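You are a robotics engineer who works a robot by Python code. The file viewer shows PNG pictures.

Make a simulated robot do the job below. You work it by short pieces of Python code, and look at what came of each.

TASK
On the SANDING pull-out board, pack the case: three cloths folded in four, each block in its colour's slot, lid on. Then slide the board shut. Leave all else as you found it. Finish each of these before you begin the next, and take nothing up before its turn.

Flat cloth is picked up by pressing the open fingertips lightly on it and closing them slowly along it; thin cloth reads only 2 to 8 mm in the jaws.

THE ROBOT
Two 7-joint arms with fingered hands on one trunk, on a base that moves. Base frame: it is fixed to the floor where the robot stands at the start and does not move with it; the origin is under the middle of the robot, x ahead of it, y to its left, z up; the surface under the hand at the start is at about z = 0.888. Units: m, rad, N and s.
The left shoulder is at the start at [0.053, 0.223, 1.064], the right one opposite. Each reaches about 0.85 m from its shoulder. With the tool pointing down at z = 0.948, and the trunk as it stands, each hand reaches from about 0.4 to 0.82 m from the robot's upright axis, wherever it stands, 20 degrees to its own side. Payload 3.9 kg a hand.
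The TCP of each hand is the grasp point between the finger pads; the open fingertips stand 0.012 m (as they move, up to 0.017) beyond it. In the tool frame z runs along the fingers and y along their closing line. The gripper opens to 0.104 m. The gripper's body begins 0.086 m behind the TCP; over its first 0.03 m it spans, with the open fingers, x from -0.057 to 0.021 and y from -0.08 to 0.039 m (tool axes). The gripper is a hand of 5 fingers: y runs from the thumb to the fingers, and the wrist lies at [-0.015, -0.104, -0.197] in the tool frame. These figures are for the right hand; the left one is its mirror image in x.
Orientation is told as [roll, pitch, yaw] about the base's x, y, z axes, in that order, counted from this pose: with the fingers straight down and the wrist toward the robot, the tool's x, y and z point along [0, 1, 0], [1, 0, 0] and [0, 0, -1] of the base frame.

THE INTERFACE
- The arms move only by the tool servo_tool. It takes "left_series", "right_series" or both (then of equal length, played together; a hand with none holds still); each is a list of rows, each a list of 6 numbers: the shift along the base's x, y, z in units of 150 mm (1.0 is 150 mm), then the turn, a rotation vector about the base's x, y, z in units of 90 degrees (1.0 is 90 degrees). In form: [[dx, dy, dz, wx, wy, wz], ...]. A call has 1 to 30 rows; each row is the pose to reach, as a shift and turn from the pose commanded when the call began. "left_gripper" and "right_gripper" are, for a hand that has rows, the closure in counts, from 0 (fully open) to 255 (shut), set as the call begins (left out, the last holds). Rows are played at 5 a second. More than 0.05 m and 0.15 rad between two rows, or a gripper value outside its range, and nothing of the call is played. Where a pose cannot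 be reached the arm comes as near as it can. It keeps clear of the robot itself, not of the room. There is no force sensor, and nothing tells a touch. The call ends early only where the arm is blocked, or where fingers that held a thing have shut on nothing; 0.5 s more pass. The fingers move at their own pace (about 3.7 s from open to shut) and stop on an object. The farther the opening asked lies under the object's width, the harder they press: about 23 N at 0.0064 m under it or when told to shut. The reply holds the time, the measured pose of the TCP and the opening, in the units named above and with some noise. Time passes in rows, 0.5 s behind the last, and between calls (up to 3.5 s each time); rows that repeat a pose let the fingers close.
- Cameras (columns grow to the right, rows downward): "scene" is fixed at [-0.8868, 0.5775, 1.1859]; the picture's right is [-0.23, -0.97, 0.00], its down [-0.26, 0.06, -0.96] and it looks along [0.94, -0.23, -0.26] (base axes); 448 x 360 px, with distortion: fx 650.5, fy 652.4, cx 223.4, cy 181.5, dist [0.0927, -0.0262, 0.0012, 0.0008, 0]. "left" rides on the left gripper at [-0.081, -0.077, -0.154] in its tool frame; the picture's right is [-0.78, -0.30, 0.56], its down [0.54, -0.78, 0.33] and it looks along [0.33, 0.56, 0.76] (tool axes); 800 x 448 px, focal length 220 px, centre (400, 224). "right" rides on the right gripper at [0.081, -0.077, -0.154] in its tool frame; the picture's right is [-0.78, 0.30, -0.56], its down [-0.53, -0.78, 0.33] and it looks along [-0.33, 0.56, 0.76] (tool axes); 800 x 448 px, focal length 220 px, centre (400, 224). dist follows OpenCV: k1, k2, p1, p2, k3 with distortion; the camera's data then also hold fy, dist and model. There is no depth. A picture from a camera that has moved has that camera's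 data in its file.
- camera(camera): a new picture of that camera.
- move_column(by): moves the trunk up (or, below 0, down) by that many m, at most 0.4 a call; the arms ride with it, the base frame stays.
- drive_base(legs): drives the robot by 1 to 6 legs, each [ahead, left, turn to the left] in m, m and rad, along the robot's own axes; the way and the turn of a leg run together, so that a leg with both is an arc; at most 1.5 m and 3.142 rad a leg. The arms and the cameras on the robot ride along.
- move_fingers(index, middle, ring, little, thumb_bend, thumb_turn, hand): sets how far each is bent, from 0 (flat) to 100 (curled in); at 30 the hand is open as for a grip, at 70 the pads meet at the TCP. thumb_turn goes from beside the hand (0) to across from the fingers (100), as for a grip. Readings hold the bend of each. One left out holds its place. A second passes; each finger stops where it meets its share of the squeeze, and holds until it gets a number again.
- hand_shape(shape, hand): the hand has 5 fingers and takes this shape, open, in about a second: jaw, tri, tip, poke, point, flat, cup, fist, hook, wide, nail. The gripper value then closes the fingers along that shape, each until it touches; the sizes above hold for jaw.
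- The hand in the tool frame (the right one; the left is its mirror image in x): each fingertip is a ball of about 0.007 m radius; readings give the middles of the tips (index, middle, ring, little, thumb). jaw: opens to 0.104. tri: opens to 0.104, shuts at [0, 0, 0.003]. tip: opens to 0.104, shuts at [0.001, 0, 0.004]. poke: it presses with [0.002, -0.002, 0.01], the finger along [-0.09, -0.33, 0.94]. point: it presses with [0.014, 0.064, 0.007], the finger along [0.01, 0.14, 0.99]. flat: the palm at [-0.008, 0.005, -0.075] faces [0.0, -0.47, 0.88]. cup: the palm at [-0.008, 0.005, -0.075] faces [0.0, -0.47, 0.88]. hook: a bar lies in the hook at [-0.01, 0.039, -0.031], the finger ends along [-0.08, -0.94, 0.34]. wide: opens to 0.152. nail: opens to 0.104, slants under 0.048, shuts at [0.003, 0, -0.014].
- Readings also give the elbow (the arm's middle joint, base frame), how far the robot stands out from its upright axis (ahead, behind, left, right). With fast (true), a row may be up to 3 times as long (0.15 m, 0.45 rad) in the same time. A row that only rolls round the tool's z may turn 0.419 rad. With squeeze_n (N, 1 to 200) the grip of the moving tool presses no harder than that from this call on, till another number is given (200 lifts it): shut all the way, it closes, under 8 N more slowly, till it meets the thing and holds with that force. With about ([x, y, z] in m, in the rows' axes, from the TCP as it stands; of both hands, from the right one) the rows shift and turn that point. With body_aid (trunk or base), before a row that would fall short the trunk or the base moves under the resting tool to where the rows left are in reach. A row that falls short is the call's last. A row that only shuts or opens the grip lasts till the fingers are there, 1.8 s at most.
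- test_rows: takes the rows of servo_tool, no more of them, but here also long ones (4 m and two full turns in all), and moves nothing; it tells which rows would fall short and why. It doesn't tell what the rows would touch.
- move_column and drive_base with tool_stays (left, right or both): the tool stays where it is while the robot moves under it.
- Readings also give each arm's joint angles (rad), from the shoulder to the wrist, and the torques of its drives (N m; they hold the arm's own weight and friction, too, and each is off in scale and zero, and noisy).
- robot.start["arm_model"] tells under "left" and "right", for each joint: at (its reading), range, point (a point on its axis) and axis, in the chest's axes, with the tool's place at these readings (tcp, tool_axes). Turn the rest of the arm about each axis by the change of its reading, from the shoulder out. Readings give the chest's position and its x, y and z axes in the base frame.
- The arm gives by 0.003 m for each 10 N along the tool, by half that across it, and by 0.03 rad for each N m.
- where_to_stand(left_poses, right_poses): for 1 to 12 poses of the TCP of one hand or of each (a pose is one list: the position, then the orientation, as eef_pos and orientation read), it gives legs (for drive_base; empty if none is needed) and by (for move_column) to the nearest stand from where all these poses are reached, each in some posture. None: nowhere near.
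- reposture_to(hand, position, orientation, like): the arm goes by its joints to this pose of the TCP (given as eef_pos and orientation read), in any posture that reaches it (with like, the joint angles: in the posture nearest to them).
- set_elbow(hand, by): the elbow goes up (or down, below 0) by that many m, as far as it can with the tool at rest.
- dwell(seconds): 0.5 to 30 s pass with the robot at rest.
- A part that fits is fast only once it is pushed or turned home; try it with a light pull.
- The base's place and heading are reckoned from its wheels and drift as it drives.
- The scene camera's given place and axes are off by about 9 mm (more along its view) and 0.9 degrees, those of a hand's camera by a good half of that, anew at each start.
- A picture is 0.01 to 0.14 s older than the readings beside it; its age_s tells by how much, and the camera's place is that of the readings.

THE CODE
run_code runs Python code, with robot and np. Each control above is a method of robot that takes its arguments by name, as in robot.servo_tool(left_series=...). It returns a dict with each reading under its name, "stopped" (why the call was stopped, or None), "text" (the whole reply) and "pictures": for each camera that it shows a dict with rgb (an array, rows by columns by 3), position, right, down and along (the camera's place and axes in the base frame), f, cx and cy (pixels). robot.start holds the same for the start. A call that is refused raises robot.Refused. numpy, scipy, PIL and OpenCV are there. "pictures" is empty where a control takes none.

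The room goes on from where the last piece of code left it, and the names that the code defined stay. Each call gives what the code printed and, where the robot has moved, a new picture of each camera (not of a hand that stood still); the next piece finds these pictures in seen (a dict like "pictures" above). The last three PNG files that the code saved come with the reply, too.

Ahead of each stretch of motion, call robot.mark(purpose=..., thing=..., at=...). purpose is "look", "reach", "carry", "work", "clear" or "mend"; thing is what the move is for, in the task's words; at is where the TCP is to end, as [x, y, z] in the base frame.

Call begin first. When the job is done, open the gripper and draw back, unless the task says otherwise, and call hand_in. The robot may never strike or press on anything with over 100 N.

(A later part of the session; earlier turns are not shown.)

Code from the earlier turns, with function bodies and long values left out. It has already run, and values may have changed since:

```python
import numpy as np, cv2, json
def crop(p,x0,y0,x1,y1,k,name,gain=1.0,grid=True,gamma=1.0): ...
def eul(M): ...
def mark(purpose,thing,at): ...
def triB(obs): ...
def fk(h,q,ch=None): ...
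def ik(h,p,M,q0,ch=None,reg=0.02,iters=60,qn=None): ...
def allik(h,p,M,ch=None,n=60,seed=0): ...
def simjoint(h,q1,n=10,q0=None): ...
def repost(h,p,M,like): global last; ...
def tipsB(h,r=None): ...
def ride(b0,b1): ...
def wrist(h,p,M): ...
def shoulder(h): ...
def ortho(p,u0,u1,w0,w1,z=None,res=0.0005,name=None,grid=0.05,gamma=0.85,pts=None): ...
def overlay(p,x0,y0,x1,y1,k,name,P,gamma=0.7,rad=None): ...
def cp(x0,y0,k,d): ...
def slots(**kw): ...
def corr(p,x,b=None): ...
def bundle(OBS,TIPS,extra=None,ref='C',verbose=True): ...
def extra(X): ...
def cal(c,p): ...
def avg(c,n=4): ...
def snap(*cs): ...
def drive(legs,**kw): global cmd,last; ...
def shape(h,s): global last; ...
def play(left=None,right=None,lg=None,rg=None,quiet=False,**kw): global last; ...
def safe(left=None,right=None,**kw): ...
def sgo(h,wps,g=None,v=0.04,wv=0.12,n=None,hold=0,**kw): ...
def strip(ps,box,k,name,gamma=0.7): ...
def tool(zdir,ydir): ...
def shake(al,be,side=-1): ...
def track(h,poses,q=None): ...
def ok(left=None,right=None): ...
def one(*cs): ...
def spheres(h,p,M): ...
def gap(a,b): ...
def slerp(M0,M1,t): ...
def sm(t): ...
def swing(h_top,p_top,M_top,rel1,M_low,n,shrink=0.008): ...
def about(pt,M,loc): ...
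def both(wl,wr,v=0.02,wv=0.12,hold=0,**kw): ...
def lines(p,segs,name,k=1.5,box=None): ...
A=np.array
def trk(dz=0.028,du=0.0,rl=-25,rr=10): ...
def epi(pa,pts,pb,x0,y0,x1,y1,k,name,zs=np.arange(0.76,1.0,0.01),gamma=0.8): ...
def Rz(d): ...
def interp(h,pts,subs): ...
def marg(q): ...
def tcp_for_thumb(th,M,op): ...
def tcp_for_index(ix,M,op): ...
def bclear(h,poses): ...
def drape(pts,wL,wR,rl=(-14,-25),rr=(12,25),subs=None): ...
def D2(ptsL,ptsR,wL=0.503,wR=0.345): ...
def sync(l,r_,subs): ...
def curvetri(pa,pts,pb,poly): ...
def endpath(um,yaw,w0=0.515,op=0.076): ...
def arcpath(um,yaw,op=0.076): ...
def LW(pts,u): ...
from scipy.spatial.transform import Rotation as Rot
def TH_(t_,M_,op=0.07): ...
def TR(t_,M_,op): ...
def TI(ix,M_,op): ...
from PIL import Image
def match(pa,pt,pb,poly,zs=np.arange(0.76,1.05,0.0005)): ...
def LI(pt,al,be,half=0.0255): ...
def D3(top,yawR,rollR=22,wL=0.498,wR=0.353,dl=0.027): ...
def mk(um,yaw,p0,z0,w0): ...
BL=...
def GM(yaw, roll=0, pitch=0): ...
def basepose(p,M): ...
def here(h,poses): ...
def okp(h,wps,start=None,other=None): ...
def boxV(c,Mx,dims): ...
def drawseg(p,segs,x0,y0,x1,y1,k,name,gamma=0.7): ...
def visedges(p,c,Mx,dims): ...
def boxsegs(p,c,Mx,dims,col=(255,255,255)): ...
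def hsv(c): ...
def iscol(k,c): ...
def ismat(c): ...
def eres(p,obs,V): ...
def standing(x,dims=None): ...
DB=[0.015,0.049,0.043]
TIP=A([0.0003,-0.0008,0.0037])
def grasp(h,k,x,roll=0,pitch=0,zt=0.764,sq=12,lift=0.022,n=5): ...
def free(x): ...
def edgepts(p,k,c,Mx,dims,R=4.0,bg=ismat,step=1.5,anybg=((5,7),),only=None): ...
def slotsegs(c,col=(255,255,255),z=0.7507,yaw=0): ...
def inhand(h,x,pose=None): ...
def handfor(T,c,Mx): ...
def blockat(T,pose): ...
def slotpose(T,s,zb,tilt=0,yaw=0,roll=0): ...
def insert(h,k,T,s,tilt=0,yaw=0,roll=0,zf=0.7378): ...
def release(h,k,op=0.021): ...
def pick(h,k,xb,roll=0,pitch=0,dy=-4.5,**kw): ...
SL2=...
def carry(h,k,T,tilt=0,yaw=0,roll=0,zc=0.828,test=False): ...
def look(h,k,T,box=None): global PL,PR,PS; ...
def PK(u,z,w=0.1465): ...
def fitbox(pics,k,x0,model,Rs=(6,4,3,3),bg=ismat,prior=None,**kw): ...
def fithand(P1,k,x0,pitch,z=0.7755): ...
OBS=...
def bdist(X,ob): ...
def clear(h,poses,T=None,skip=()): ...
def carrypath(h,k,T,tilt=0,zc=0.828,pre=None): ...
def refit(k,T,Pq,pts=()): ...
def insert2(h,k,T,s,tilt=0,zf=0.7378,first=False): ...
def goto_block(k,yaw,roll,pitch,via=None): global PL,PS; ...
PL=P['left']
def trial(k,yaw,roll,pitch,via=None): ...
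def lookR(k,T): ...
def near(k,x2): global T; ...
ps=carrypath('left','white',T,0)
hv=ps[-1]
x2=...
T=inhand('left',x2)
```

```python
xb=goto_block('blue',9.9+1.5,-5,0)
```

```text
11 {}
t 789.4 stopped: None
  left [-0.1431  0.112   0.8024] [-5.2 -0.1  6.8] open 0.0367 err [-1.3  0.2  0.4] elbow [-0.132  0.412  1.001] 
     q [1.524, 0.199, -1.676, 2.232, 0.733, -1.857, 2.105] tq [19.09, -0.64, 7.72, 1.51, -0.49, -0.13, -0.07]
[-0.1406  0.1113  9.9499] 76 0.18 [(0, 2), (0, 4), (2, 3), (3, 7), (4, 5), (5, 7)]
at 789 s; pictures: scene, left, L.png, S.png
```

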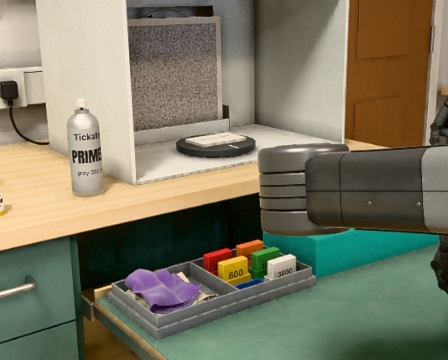

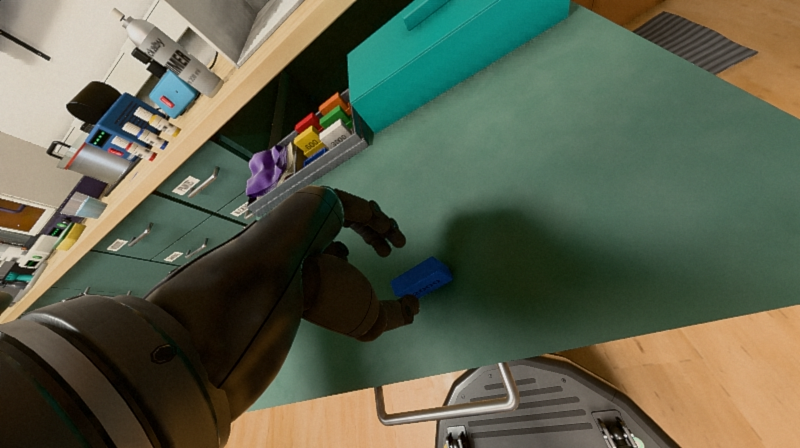

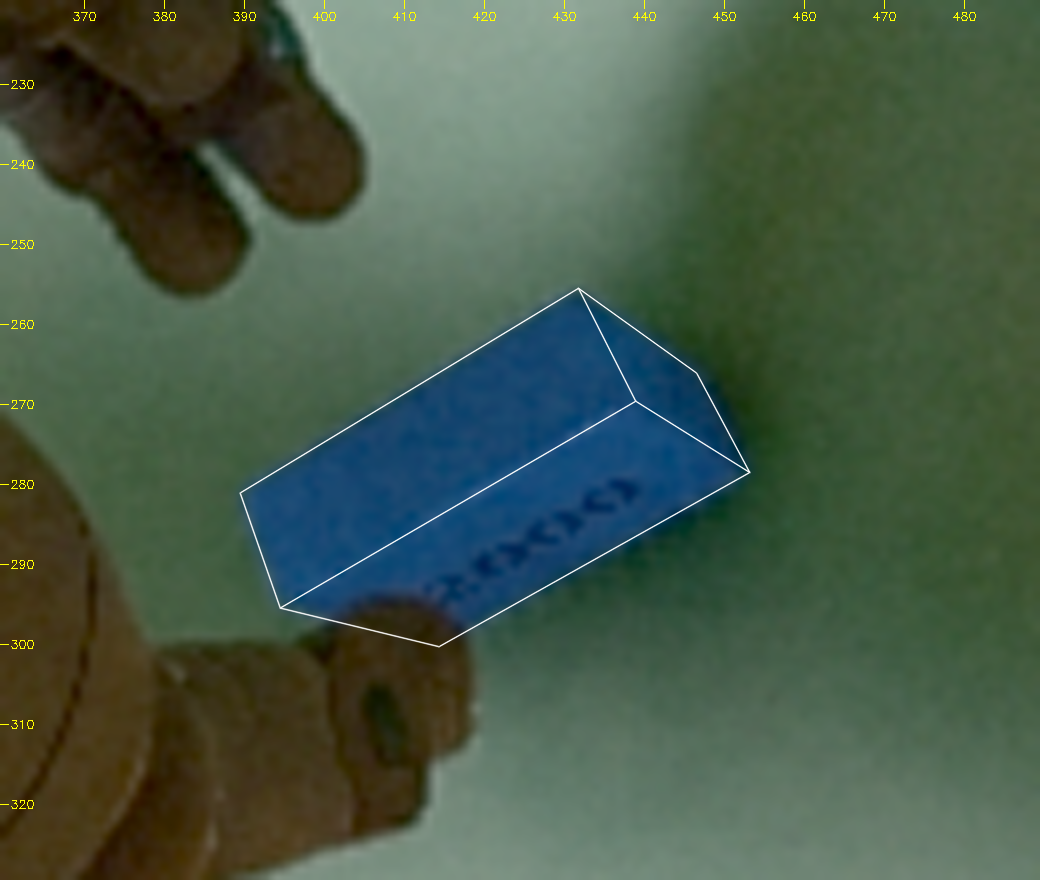

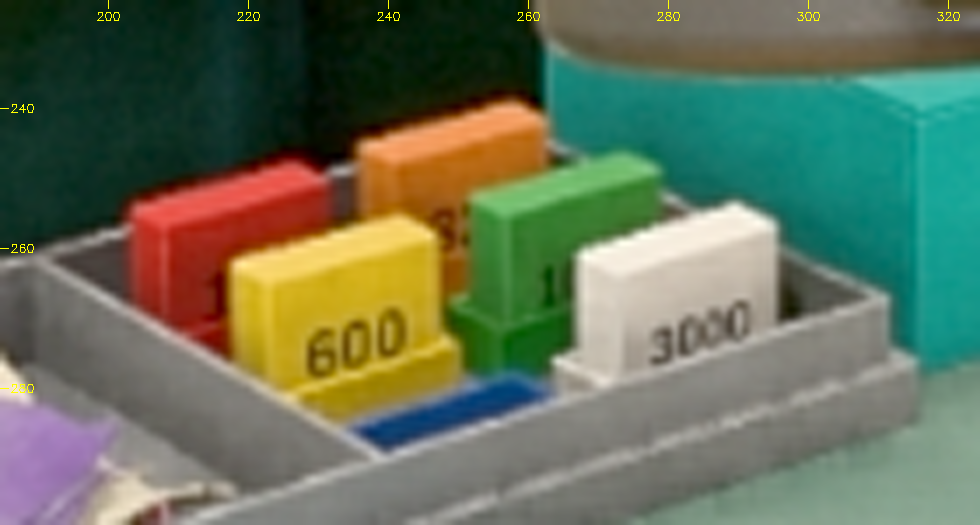

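```python
x1,P1=pick('left','blue',xb,-5,0,dy=-2.5)
x1=fithand(P1,'blue',x1,0)
T=inhand('left',x1);print(T[0])
OBS.pop('blue')
ps=carrypath('left','blue',T,0)
print(len(ps),clear('left',ps,T),ok(left=ps))
hv=ps[-1];print(hv[0],eul(hv[1]))
fin=slotpose(T,SL2['blue'],0.7378,0);print(fin[0],clear('left',[hv,fin],T))
```

```text
t 793.7 stopped: None
  left [-0.1411  0.1121  0.7904] [-5.1 -0.   7.3] open 0.0103 err [-1.3  0.6  0.7] elbow [-0.133  0.412  0.995] 
     q [1.506, 0.201, -1.698, 2.217, 0.707, -1.843, 2.112] tq [19.47, -0.82, 7.48, 2.05, -0.61, -0.19, -0.04]
[[-0.009, 0.0128, 0.004], [0.0083, 0.0136, 0.0031], [0.0256, -0.004, -0.0658], [0.0374, -0.0065, -0.071], [0.0003, -0.0114, 0.003]]
lifted [-0.139   0.1128  0.7755  0.1468  1.548   8.3695] 71 0.27 [(0, 2), (0, 4), (4, 5), (5, 7)]
lifted [-0.139   0.1128  0.7755  0.1481  1.5473  8.369 ] 71 0.27 [(0, 2), (0, 4), (4, 5), (5, 7)]
[0.0017 0.0021 0.0148]
13 {'case': -0.006, 'yellow': 0.029, 'white': 0.02} OK
[0.1565 0.2677 0.7931] [-5.2179 -1.5498 -1.0889]
[0.1565 0.2677 0.7742] {'case': -0.015, 'pile': 0.028, 'yellow': 0.018, 'white': 0.02}
at 794 s; pictures: scene, left, L.png
```

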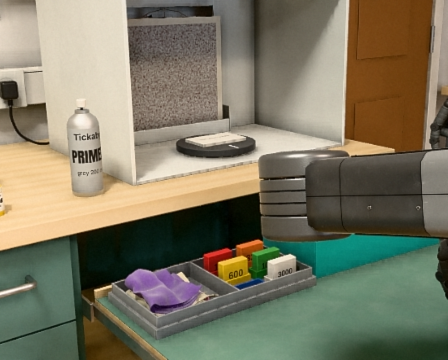

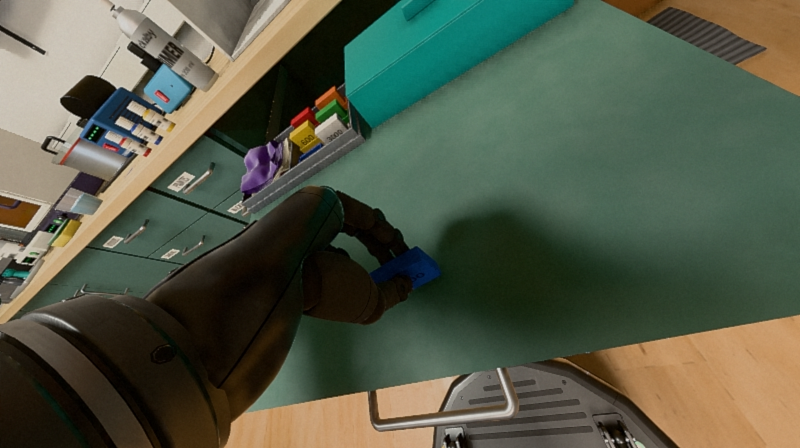

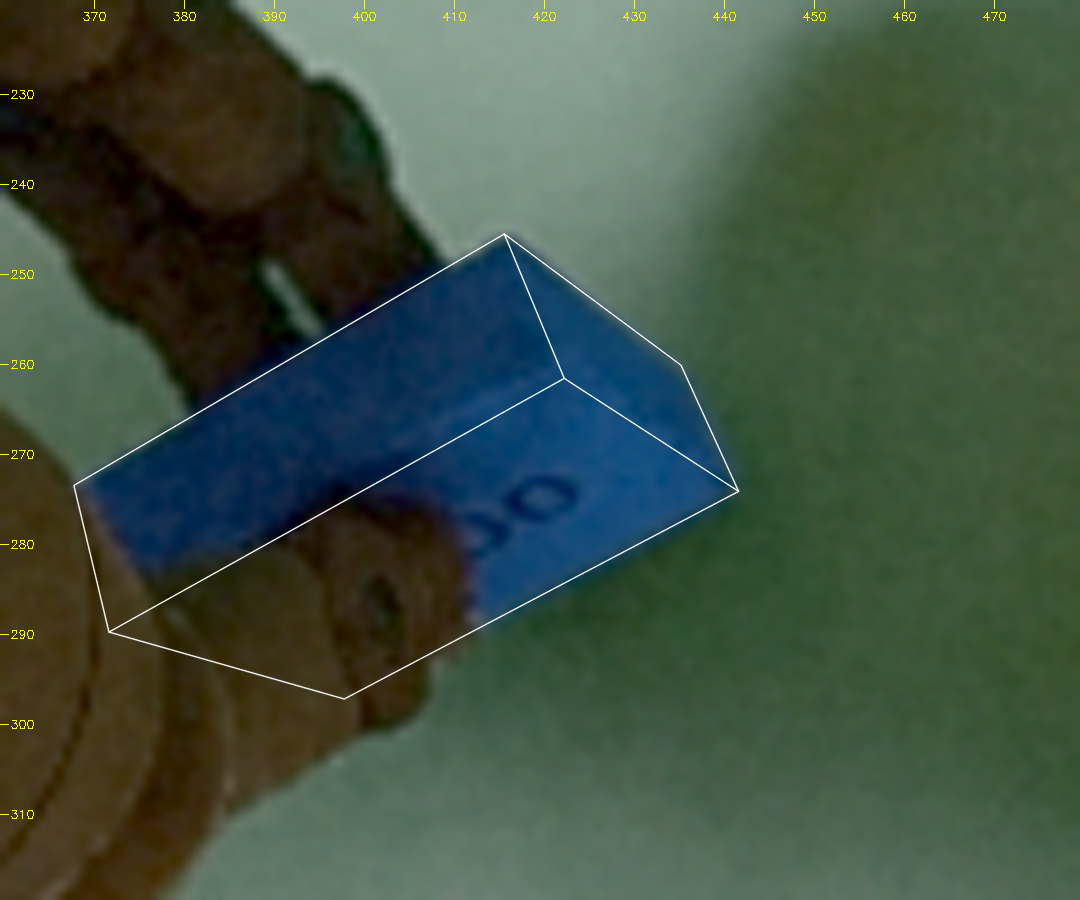

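```python
mark('carry','blue block',hv[0])
r=safe(left=ps)
look('left','blue',T);lookR('blue',T)
try: x2=refit('blue',T,PL)
except Exception as e: print(e)
```

```text
t 796.7 stopped: None
  left [0.1554 0.2682 0.7939] [-5.5 -1.5 -0.9] open 0.0108 err [-1.1  0.5  0.8] elbow [-0.162  0.521  1.032] 
     q [1.6, 0.553, -1.635, 1.417, 0.951, -0.967, 1.098] tq [26.85, 0.21, 8.73, 0.96, -0.5, 0.32, 0.06]
[ 0.1579  0.2684  0.779  -0.2812  0.0655  0.1645] [ 0.1583  0.2683  0.779   0.8483 -0.7716  2.6492] 65 0.18 [((0, 2), 20), ((4, 5), 12), ((5, 7), 33)]
at 797 s; pictures: scene, left, L.png, S.png, R.png
```

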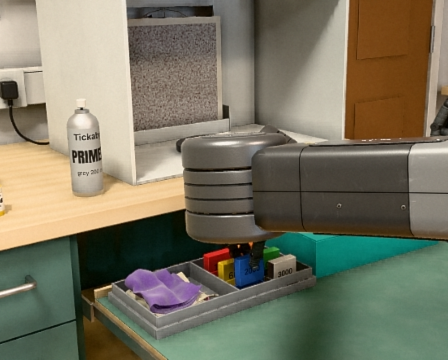

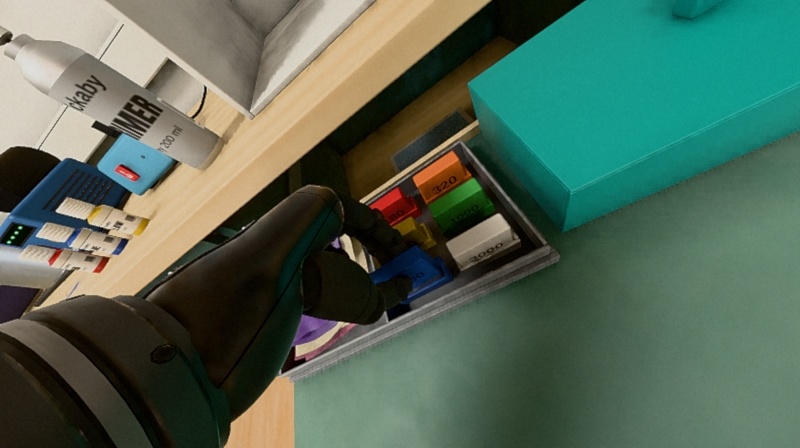

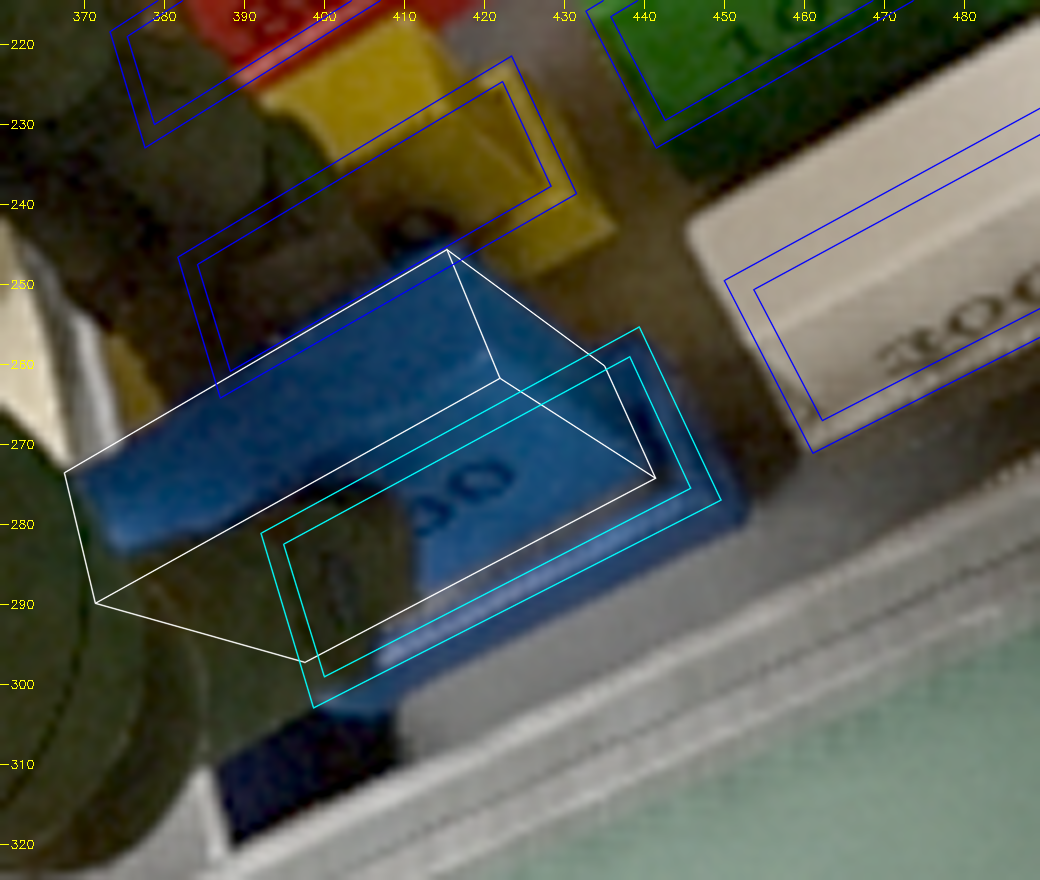

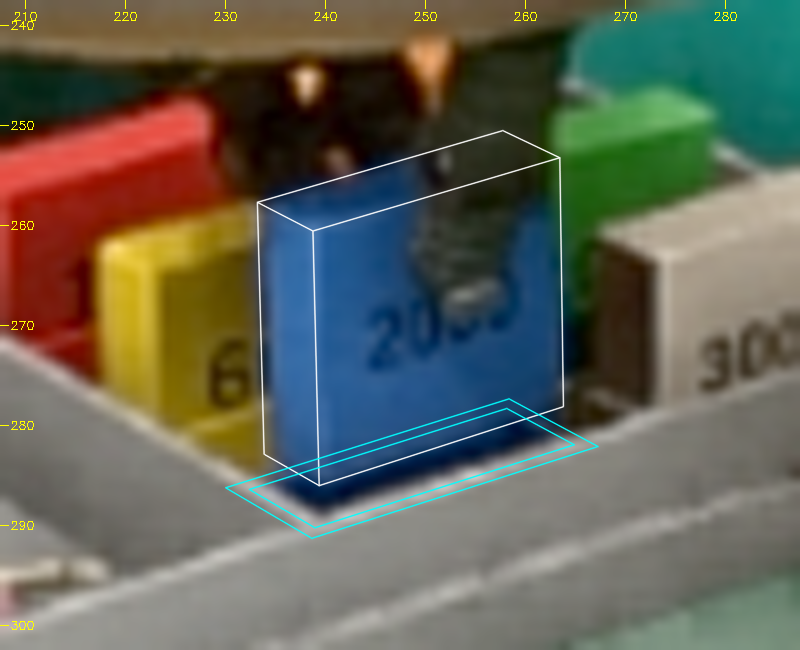

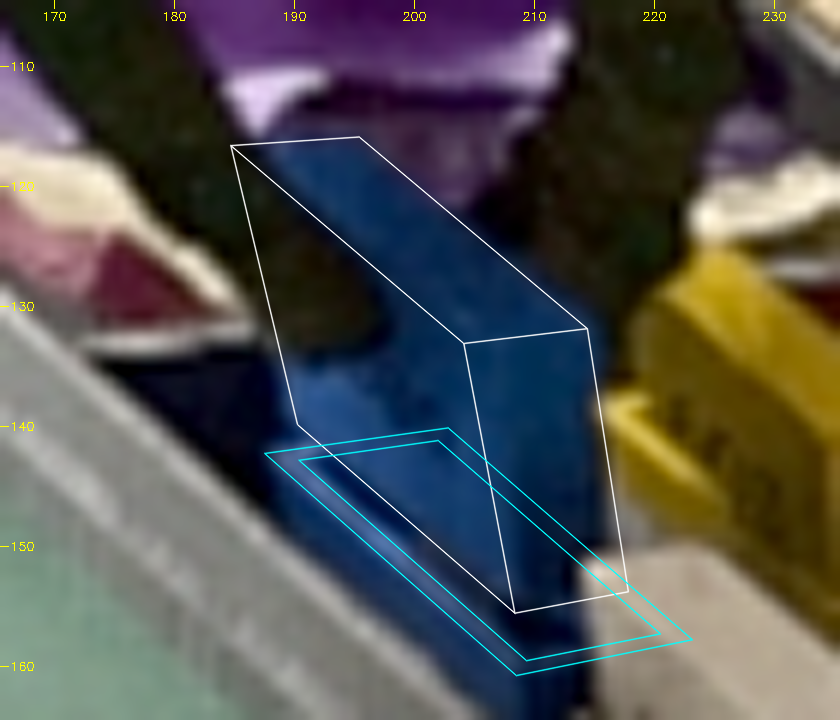

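```python
x2=near('blue',x2)
```

```text
t 797.3 stopped: None
  left [0.1559 0.2684 0.7893] [-6.4 -0.6 -3.6] open 0.0108 err [-1.1  0.5  0.2] elbow [-0.164  0.523  1.029] 
     q [1.59, 0.56, -1.628, 1.391, 1.007, -0.923, 1.012] tq [27.06, 0.19, 9.34, 0.64, -0.29, 0.45, -0.07]
[ 0.1586  0.2682  0.7744 -0.0096  0.2003 -0.0559] [ 0.1584  0.2681  0.7744  0.217   0.2937 -0.3148] 45 0.14 [((0, 2), 0), ((4, 5), 12), ((5, 7), 33)]
at 797 s; pictures: scene, left, L.png, S.png, R.png
```

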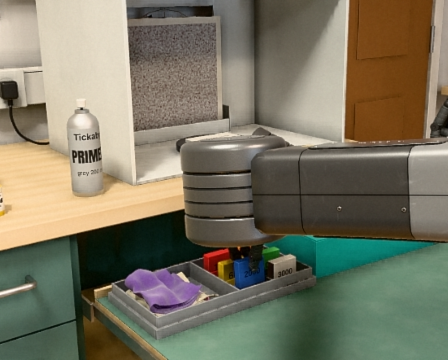

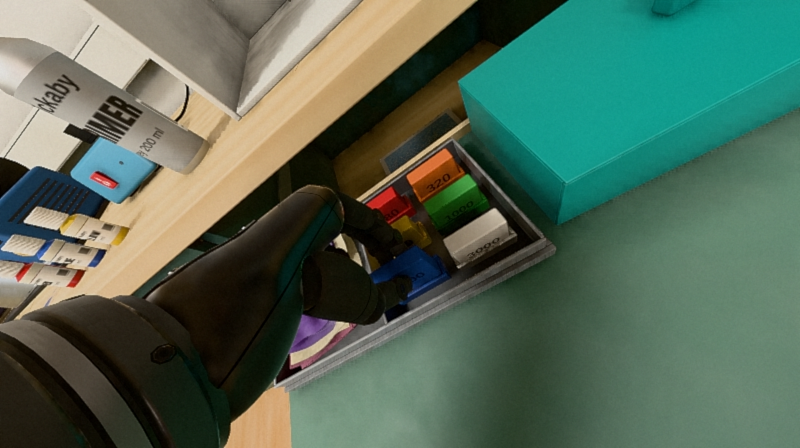

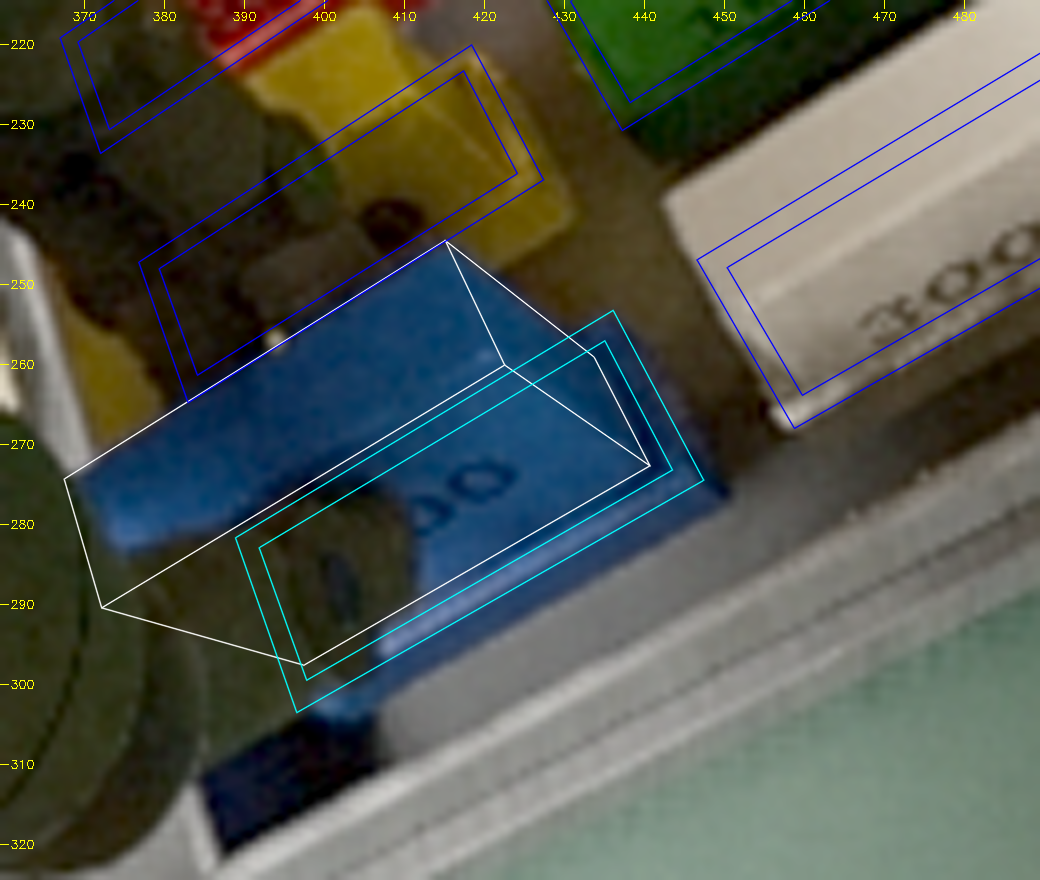

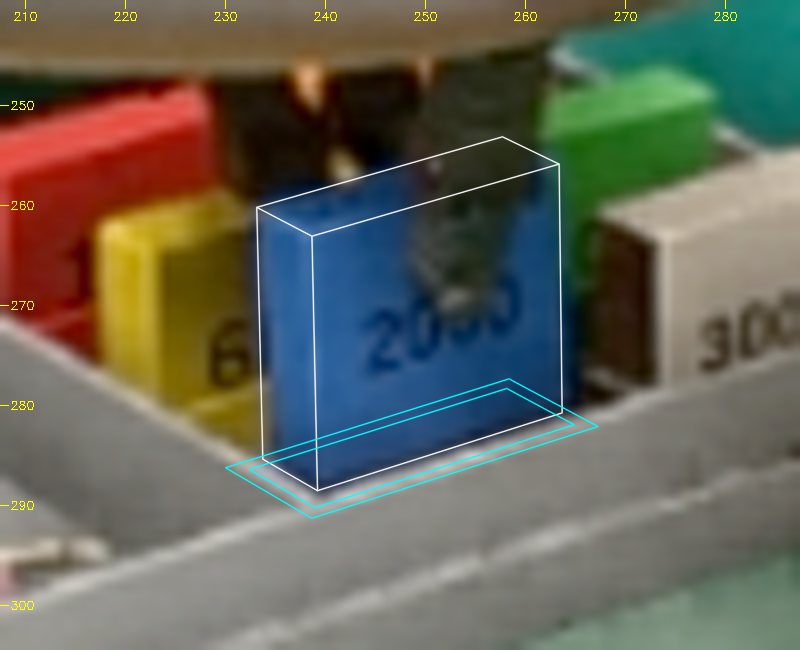

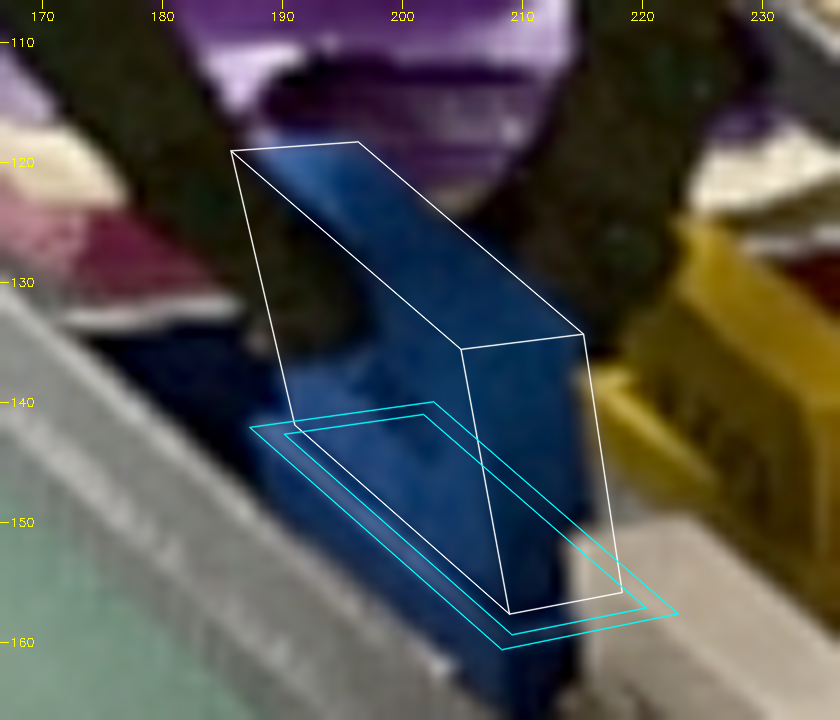

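```python
r=insert2('left','blue',T,A(SL2['blue'])+[0.0003,0],0,first=False)
look('left','blue',T);lookR('blue',T)
```

```text
t 798.6 stopped: None
  left [0.1562 0.268  0.7748] [-6.4 -0.7 -3.7] open 0.0108 err [-1.2  0.2  0.6] elbow [-0.163  0.522  1.021] 
     q [1.562, 0.553, -1.63, 1.377, 0.983, -0.901, 1.021] tq [26.31, 0.26, 8.9, 1.4, -0.29, 0.37, 0.0]
at 799 s; pictures: scene, left, L.png, S.png, R.png
```

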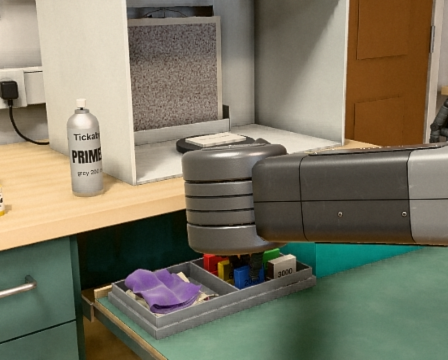

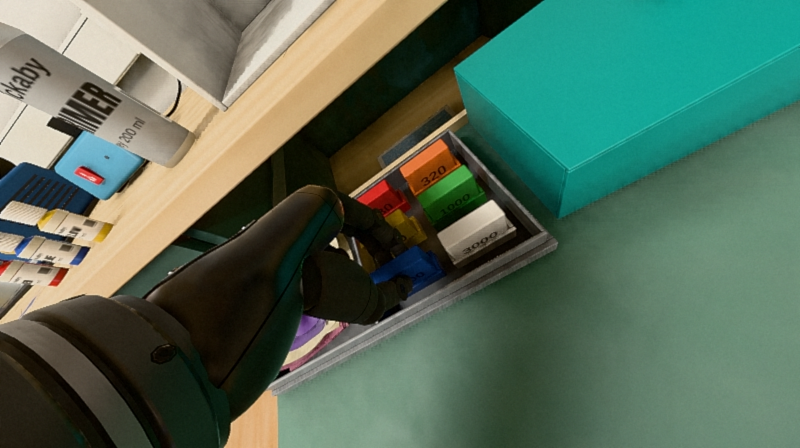

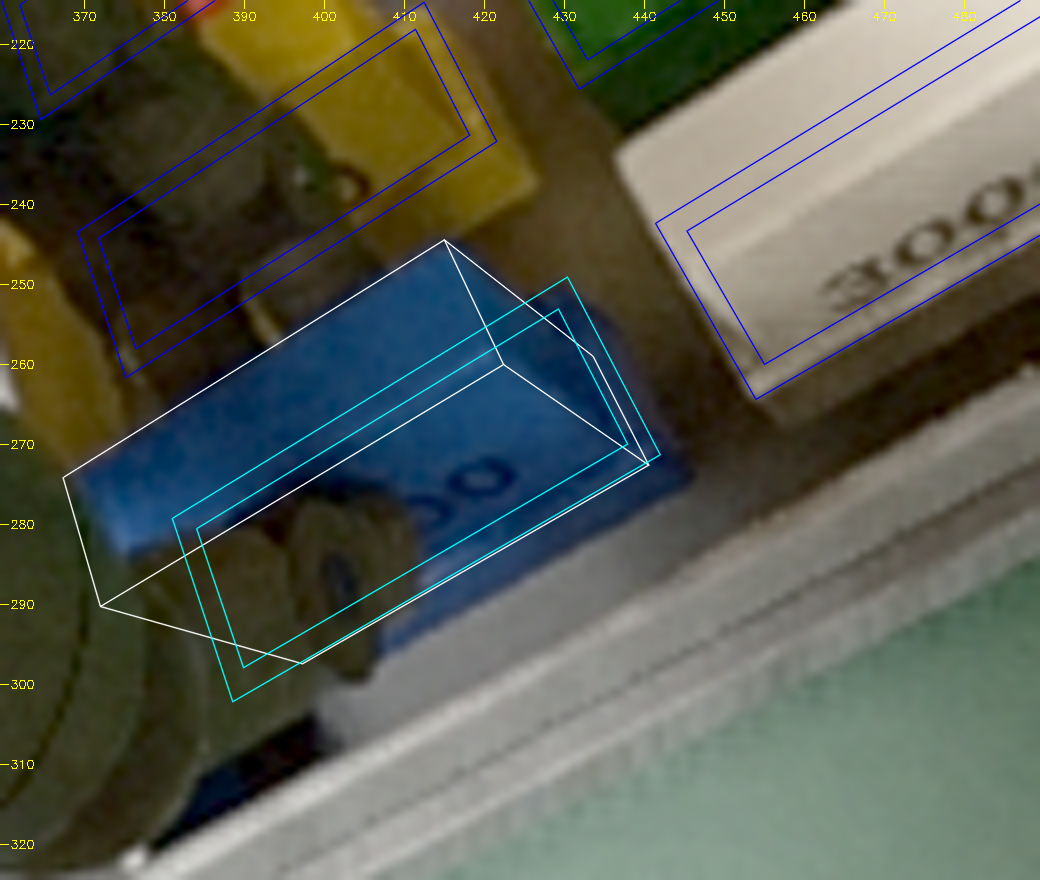

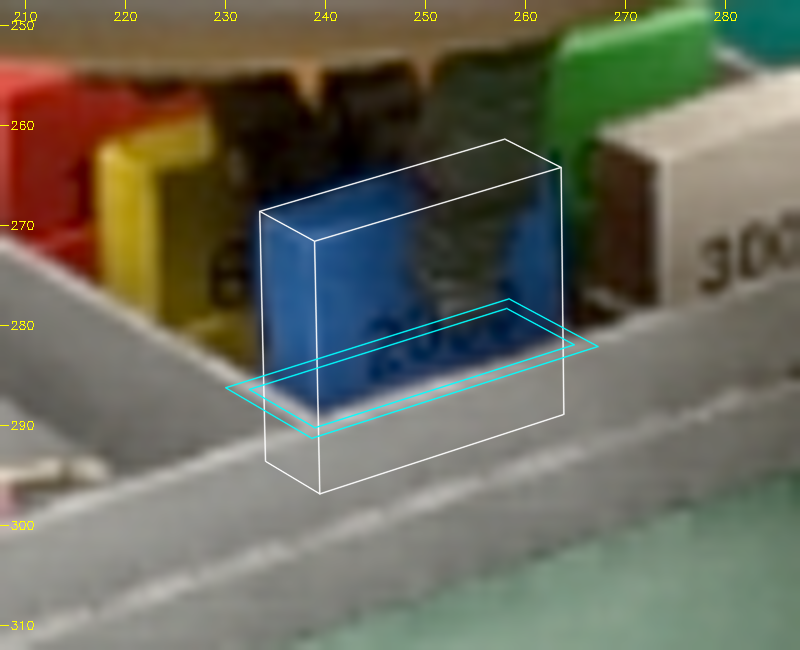

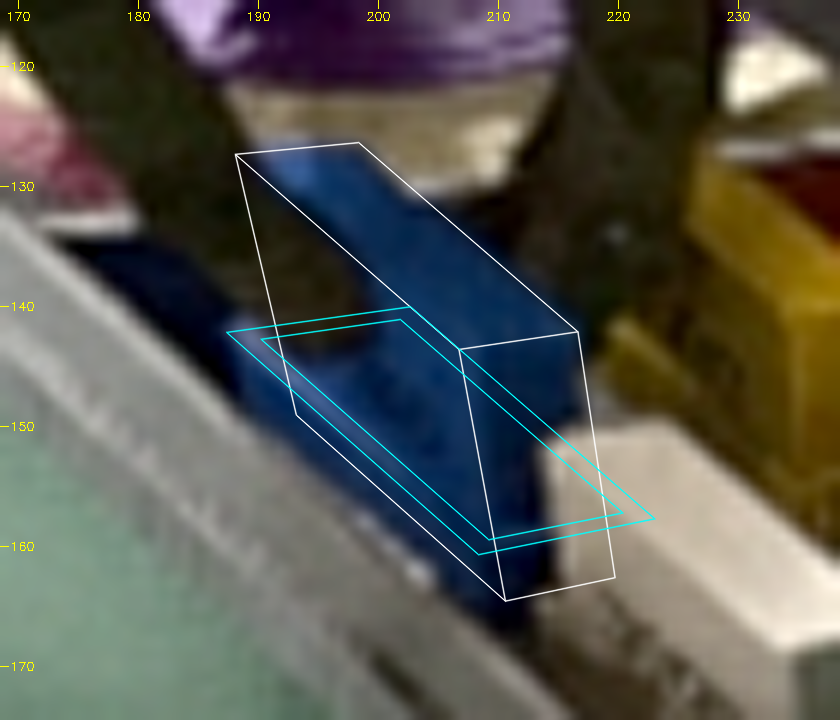

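```python
r=release('left','blue')
OBS['blue']=(A([*SL2['blue'],0.7585]),np.eye(3),A(DB))
print(TIP)
```

```text
[ 0.0003 -0.0008  0.0037]
at 801 s; pictures: scene, left
```

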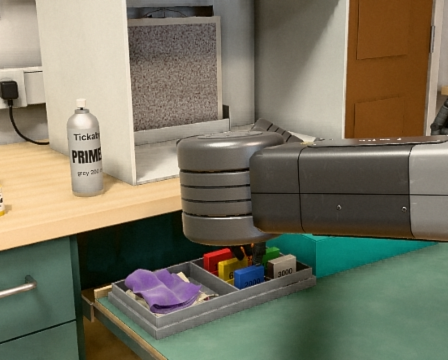

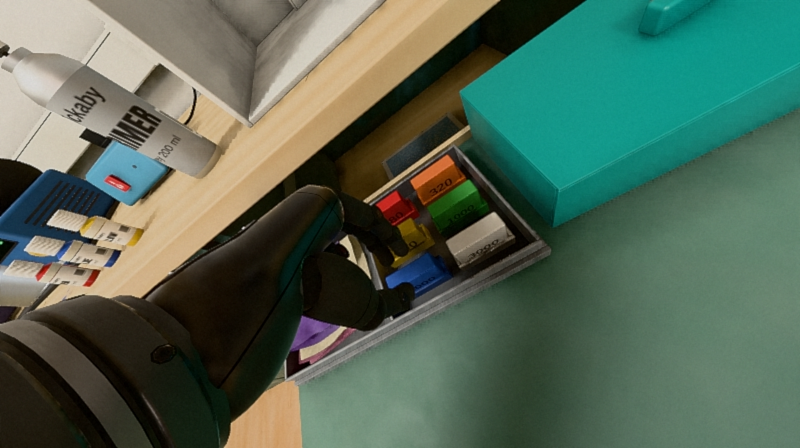

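```python
P=one();PL,PR,PS=P['left'],P['right'],P['scene']
Image.fromarray(PR['rgb']).save('R.png')
crop(PR,130,70,330,220,6,'R2.png',gamma=0.75)
crop(PS,95,240,330,345,5,'S.png',gamma=0.75)
```

```text
at 801 s; pictures: R.png, R2.png, S.png
```

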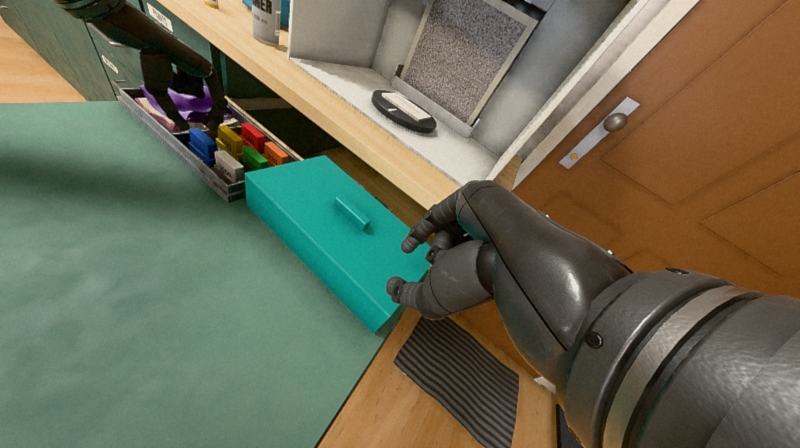

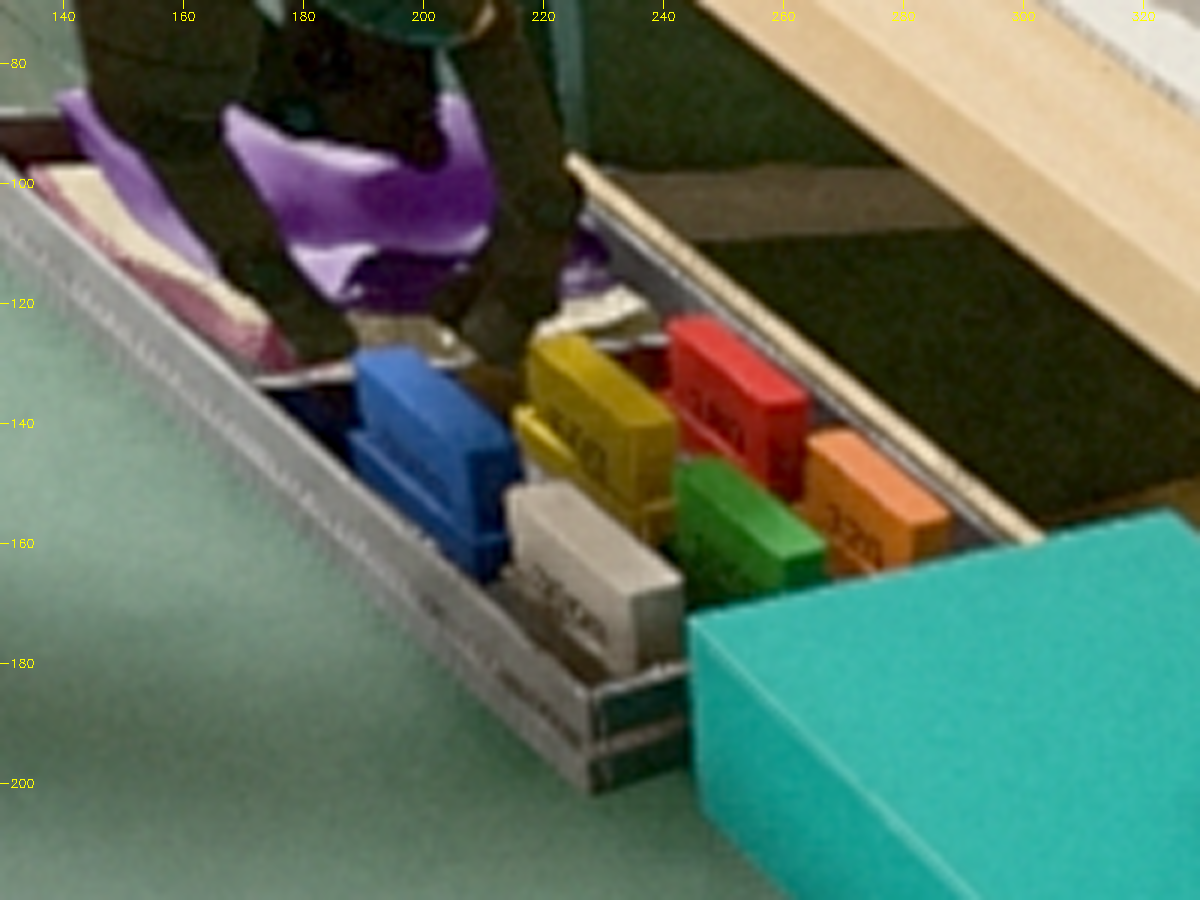

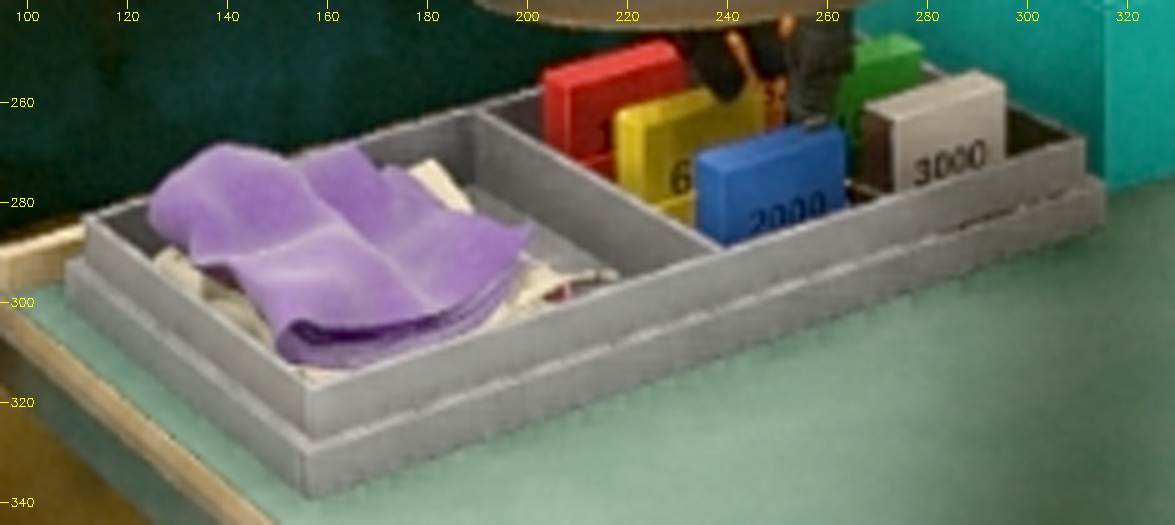

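```python
_iscol=iscol if '_iscol' not in globals() else _iscol
def iscol(k,c):
    h,s,v=hsv(c)
    if k=='teal': return 165<h<190 and s>0.72 and v>0.2
    if k=='grey': return s<0.2 and v>0.2
    return _iscol(k,c)
def notteal(c):
    h,s,v=hsv(c);return not(160<h<195 and s>0.62 and v>0.17)
def lidm(x): return A(x[:3]),Rot.from_euler('xyz',x[3:6],degrees=True).as_matrix(),A(x[6:9])
x0=[0.213,-0.018,0.768,0,-1,-2.7,0.156,0.306,0.068]
xl,n,e,O=fitbox([PL,PR,PS],'teal',x0,lidm,Rs=(6,4,3,3),bg=notteal,anybg=())
print(np.round(xl,4),n,e)
for p,o in zip([PL,PR,PS],O):
    res=eres(p,o,boxV(*lidm(xl)));print({ab:(sum((a,b)==ab for a,b,q in o),round(float(np.median([r for r,(a,b,q) in zip(res,o) if (a,b)==ab])),2)) for ab in sorted(set((a,b) for a,b,q in o))})
drawseg(PL,boxsegs(PL,*lidm(xl)),440,0,800,240,3,'L.png')
drawseg(PR,boxsegs(PR,*lidm(xl)),230,140,450,345,5,'R.png')
drawseg(PS,boxsegs(PS,*lidm(xl)),250,180,448,290,5,'S.png')
```

```text
[ 0.2124 -0.02    0.7666 -0.0232 -0.213  -3.4831  0.156   0.3061  0.0689] 709 0.21
{(0, 2): (180, 0.1), (2, 6): (45, 0.04), (5, 7): (98, -0.02), (6, 7): (14, -0.05)}
{(0, 1): (12, -0.0), (0, 2): (116, -0.31), (1, 5): (20, -0.02), (2, 3): (17, -0.24), (3, 7): (49, -0.02), (5, 7): (79, 0.12)}
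{(0, 2): (78, 0.03), (6, 7): (1, 1.6)}
at 801 s; pictures: L.png, R.png, S.png
```

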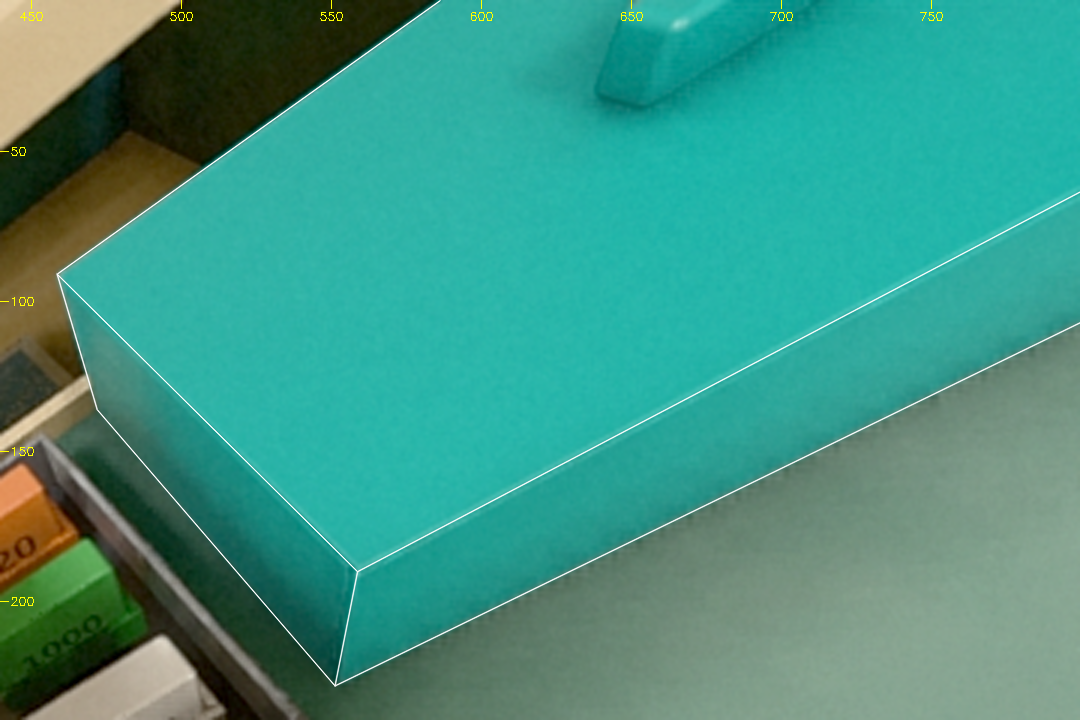

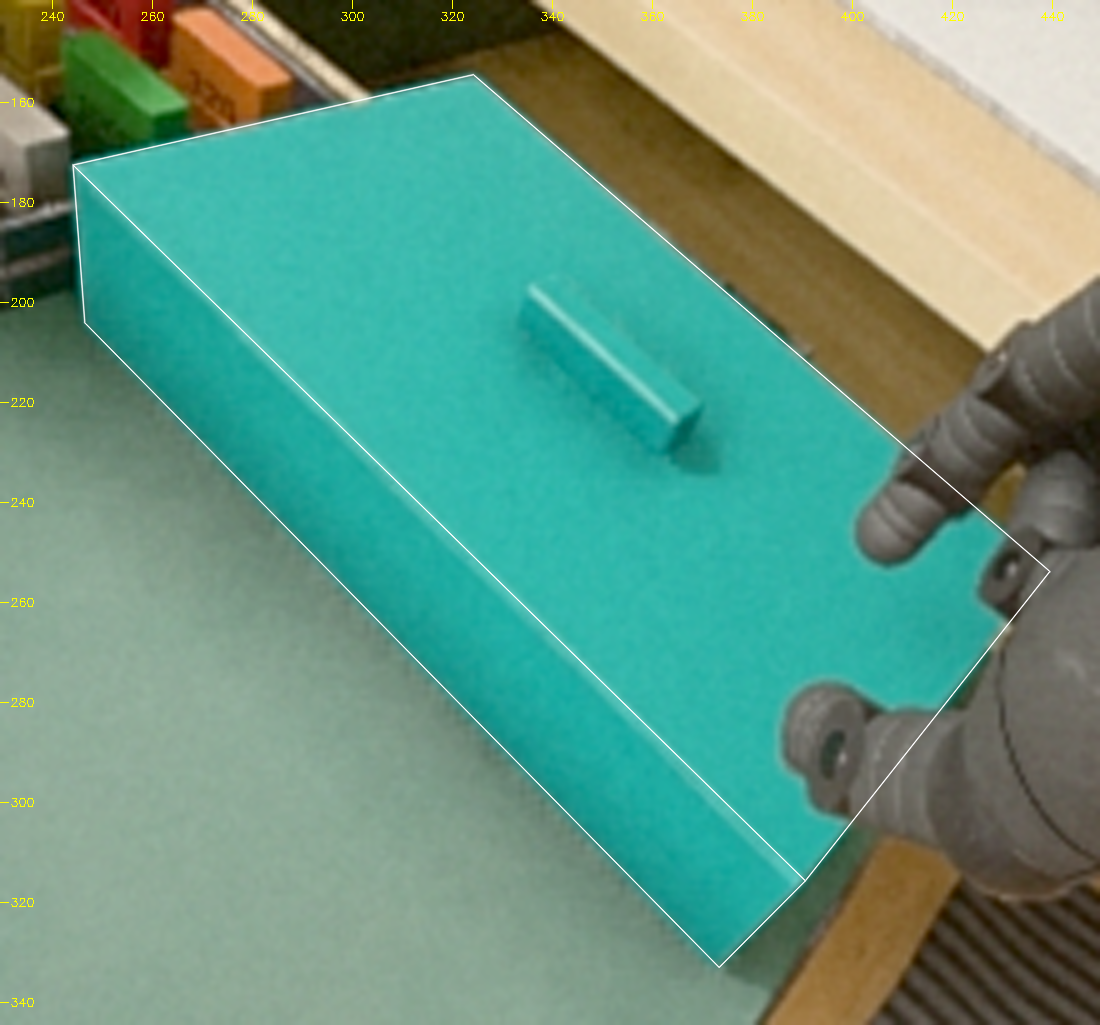

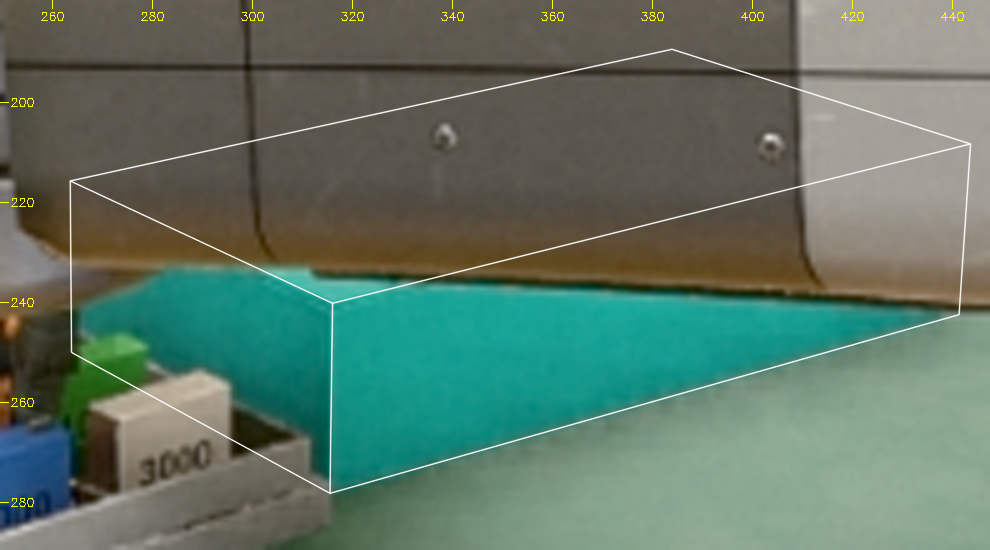

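```python
DL=A([0.156,0.306,0.069])
def knobm(xl,d=(0.012,0.070,0.016)):
    c,Mx,dd=lidm(xl);return c+Mx@A([0,0,dd[2]/2+d[2]/2]),Mx,A(d)
def casesegs(p,xc):
    Mx=Rz(xc[2]);s=boxsegs(p,A([xc[0],xc[1],(0.732+xc[3])/2]),Mx,[0.156,0.306,xc[3]-0.732],(255,255,0))
    return s+boxsegs(p,A([xc[0],xc[1],(xc[3]+xc[4])/2]),Mx,[xc[5],xc[6],xc[4]-xc[3]],(0,255,255))
xc=A([0.2035,0.3055,0,0.7465,0.763,0.146,0.296])
drawseg(PR,boxsegs(PR,*knobm(xl)),320,185,385,240,14,'K.png')
drawseg(PS,casesegs(PS,xc),95,240,330,345,6,'S.png')
drawseg(PL,casesegs(PL,xc),420,130,570,300,7,'L.png')
```

```text
at 801 s; pictures: K.png, S.png, L.png
```

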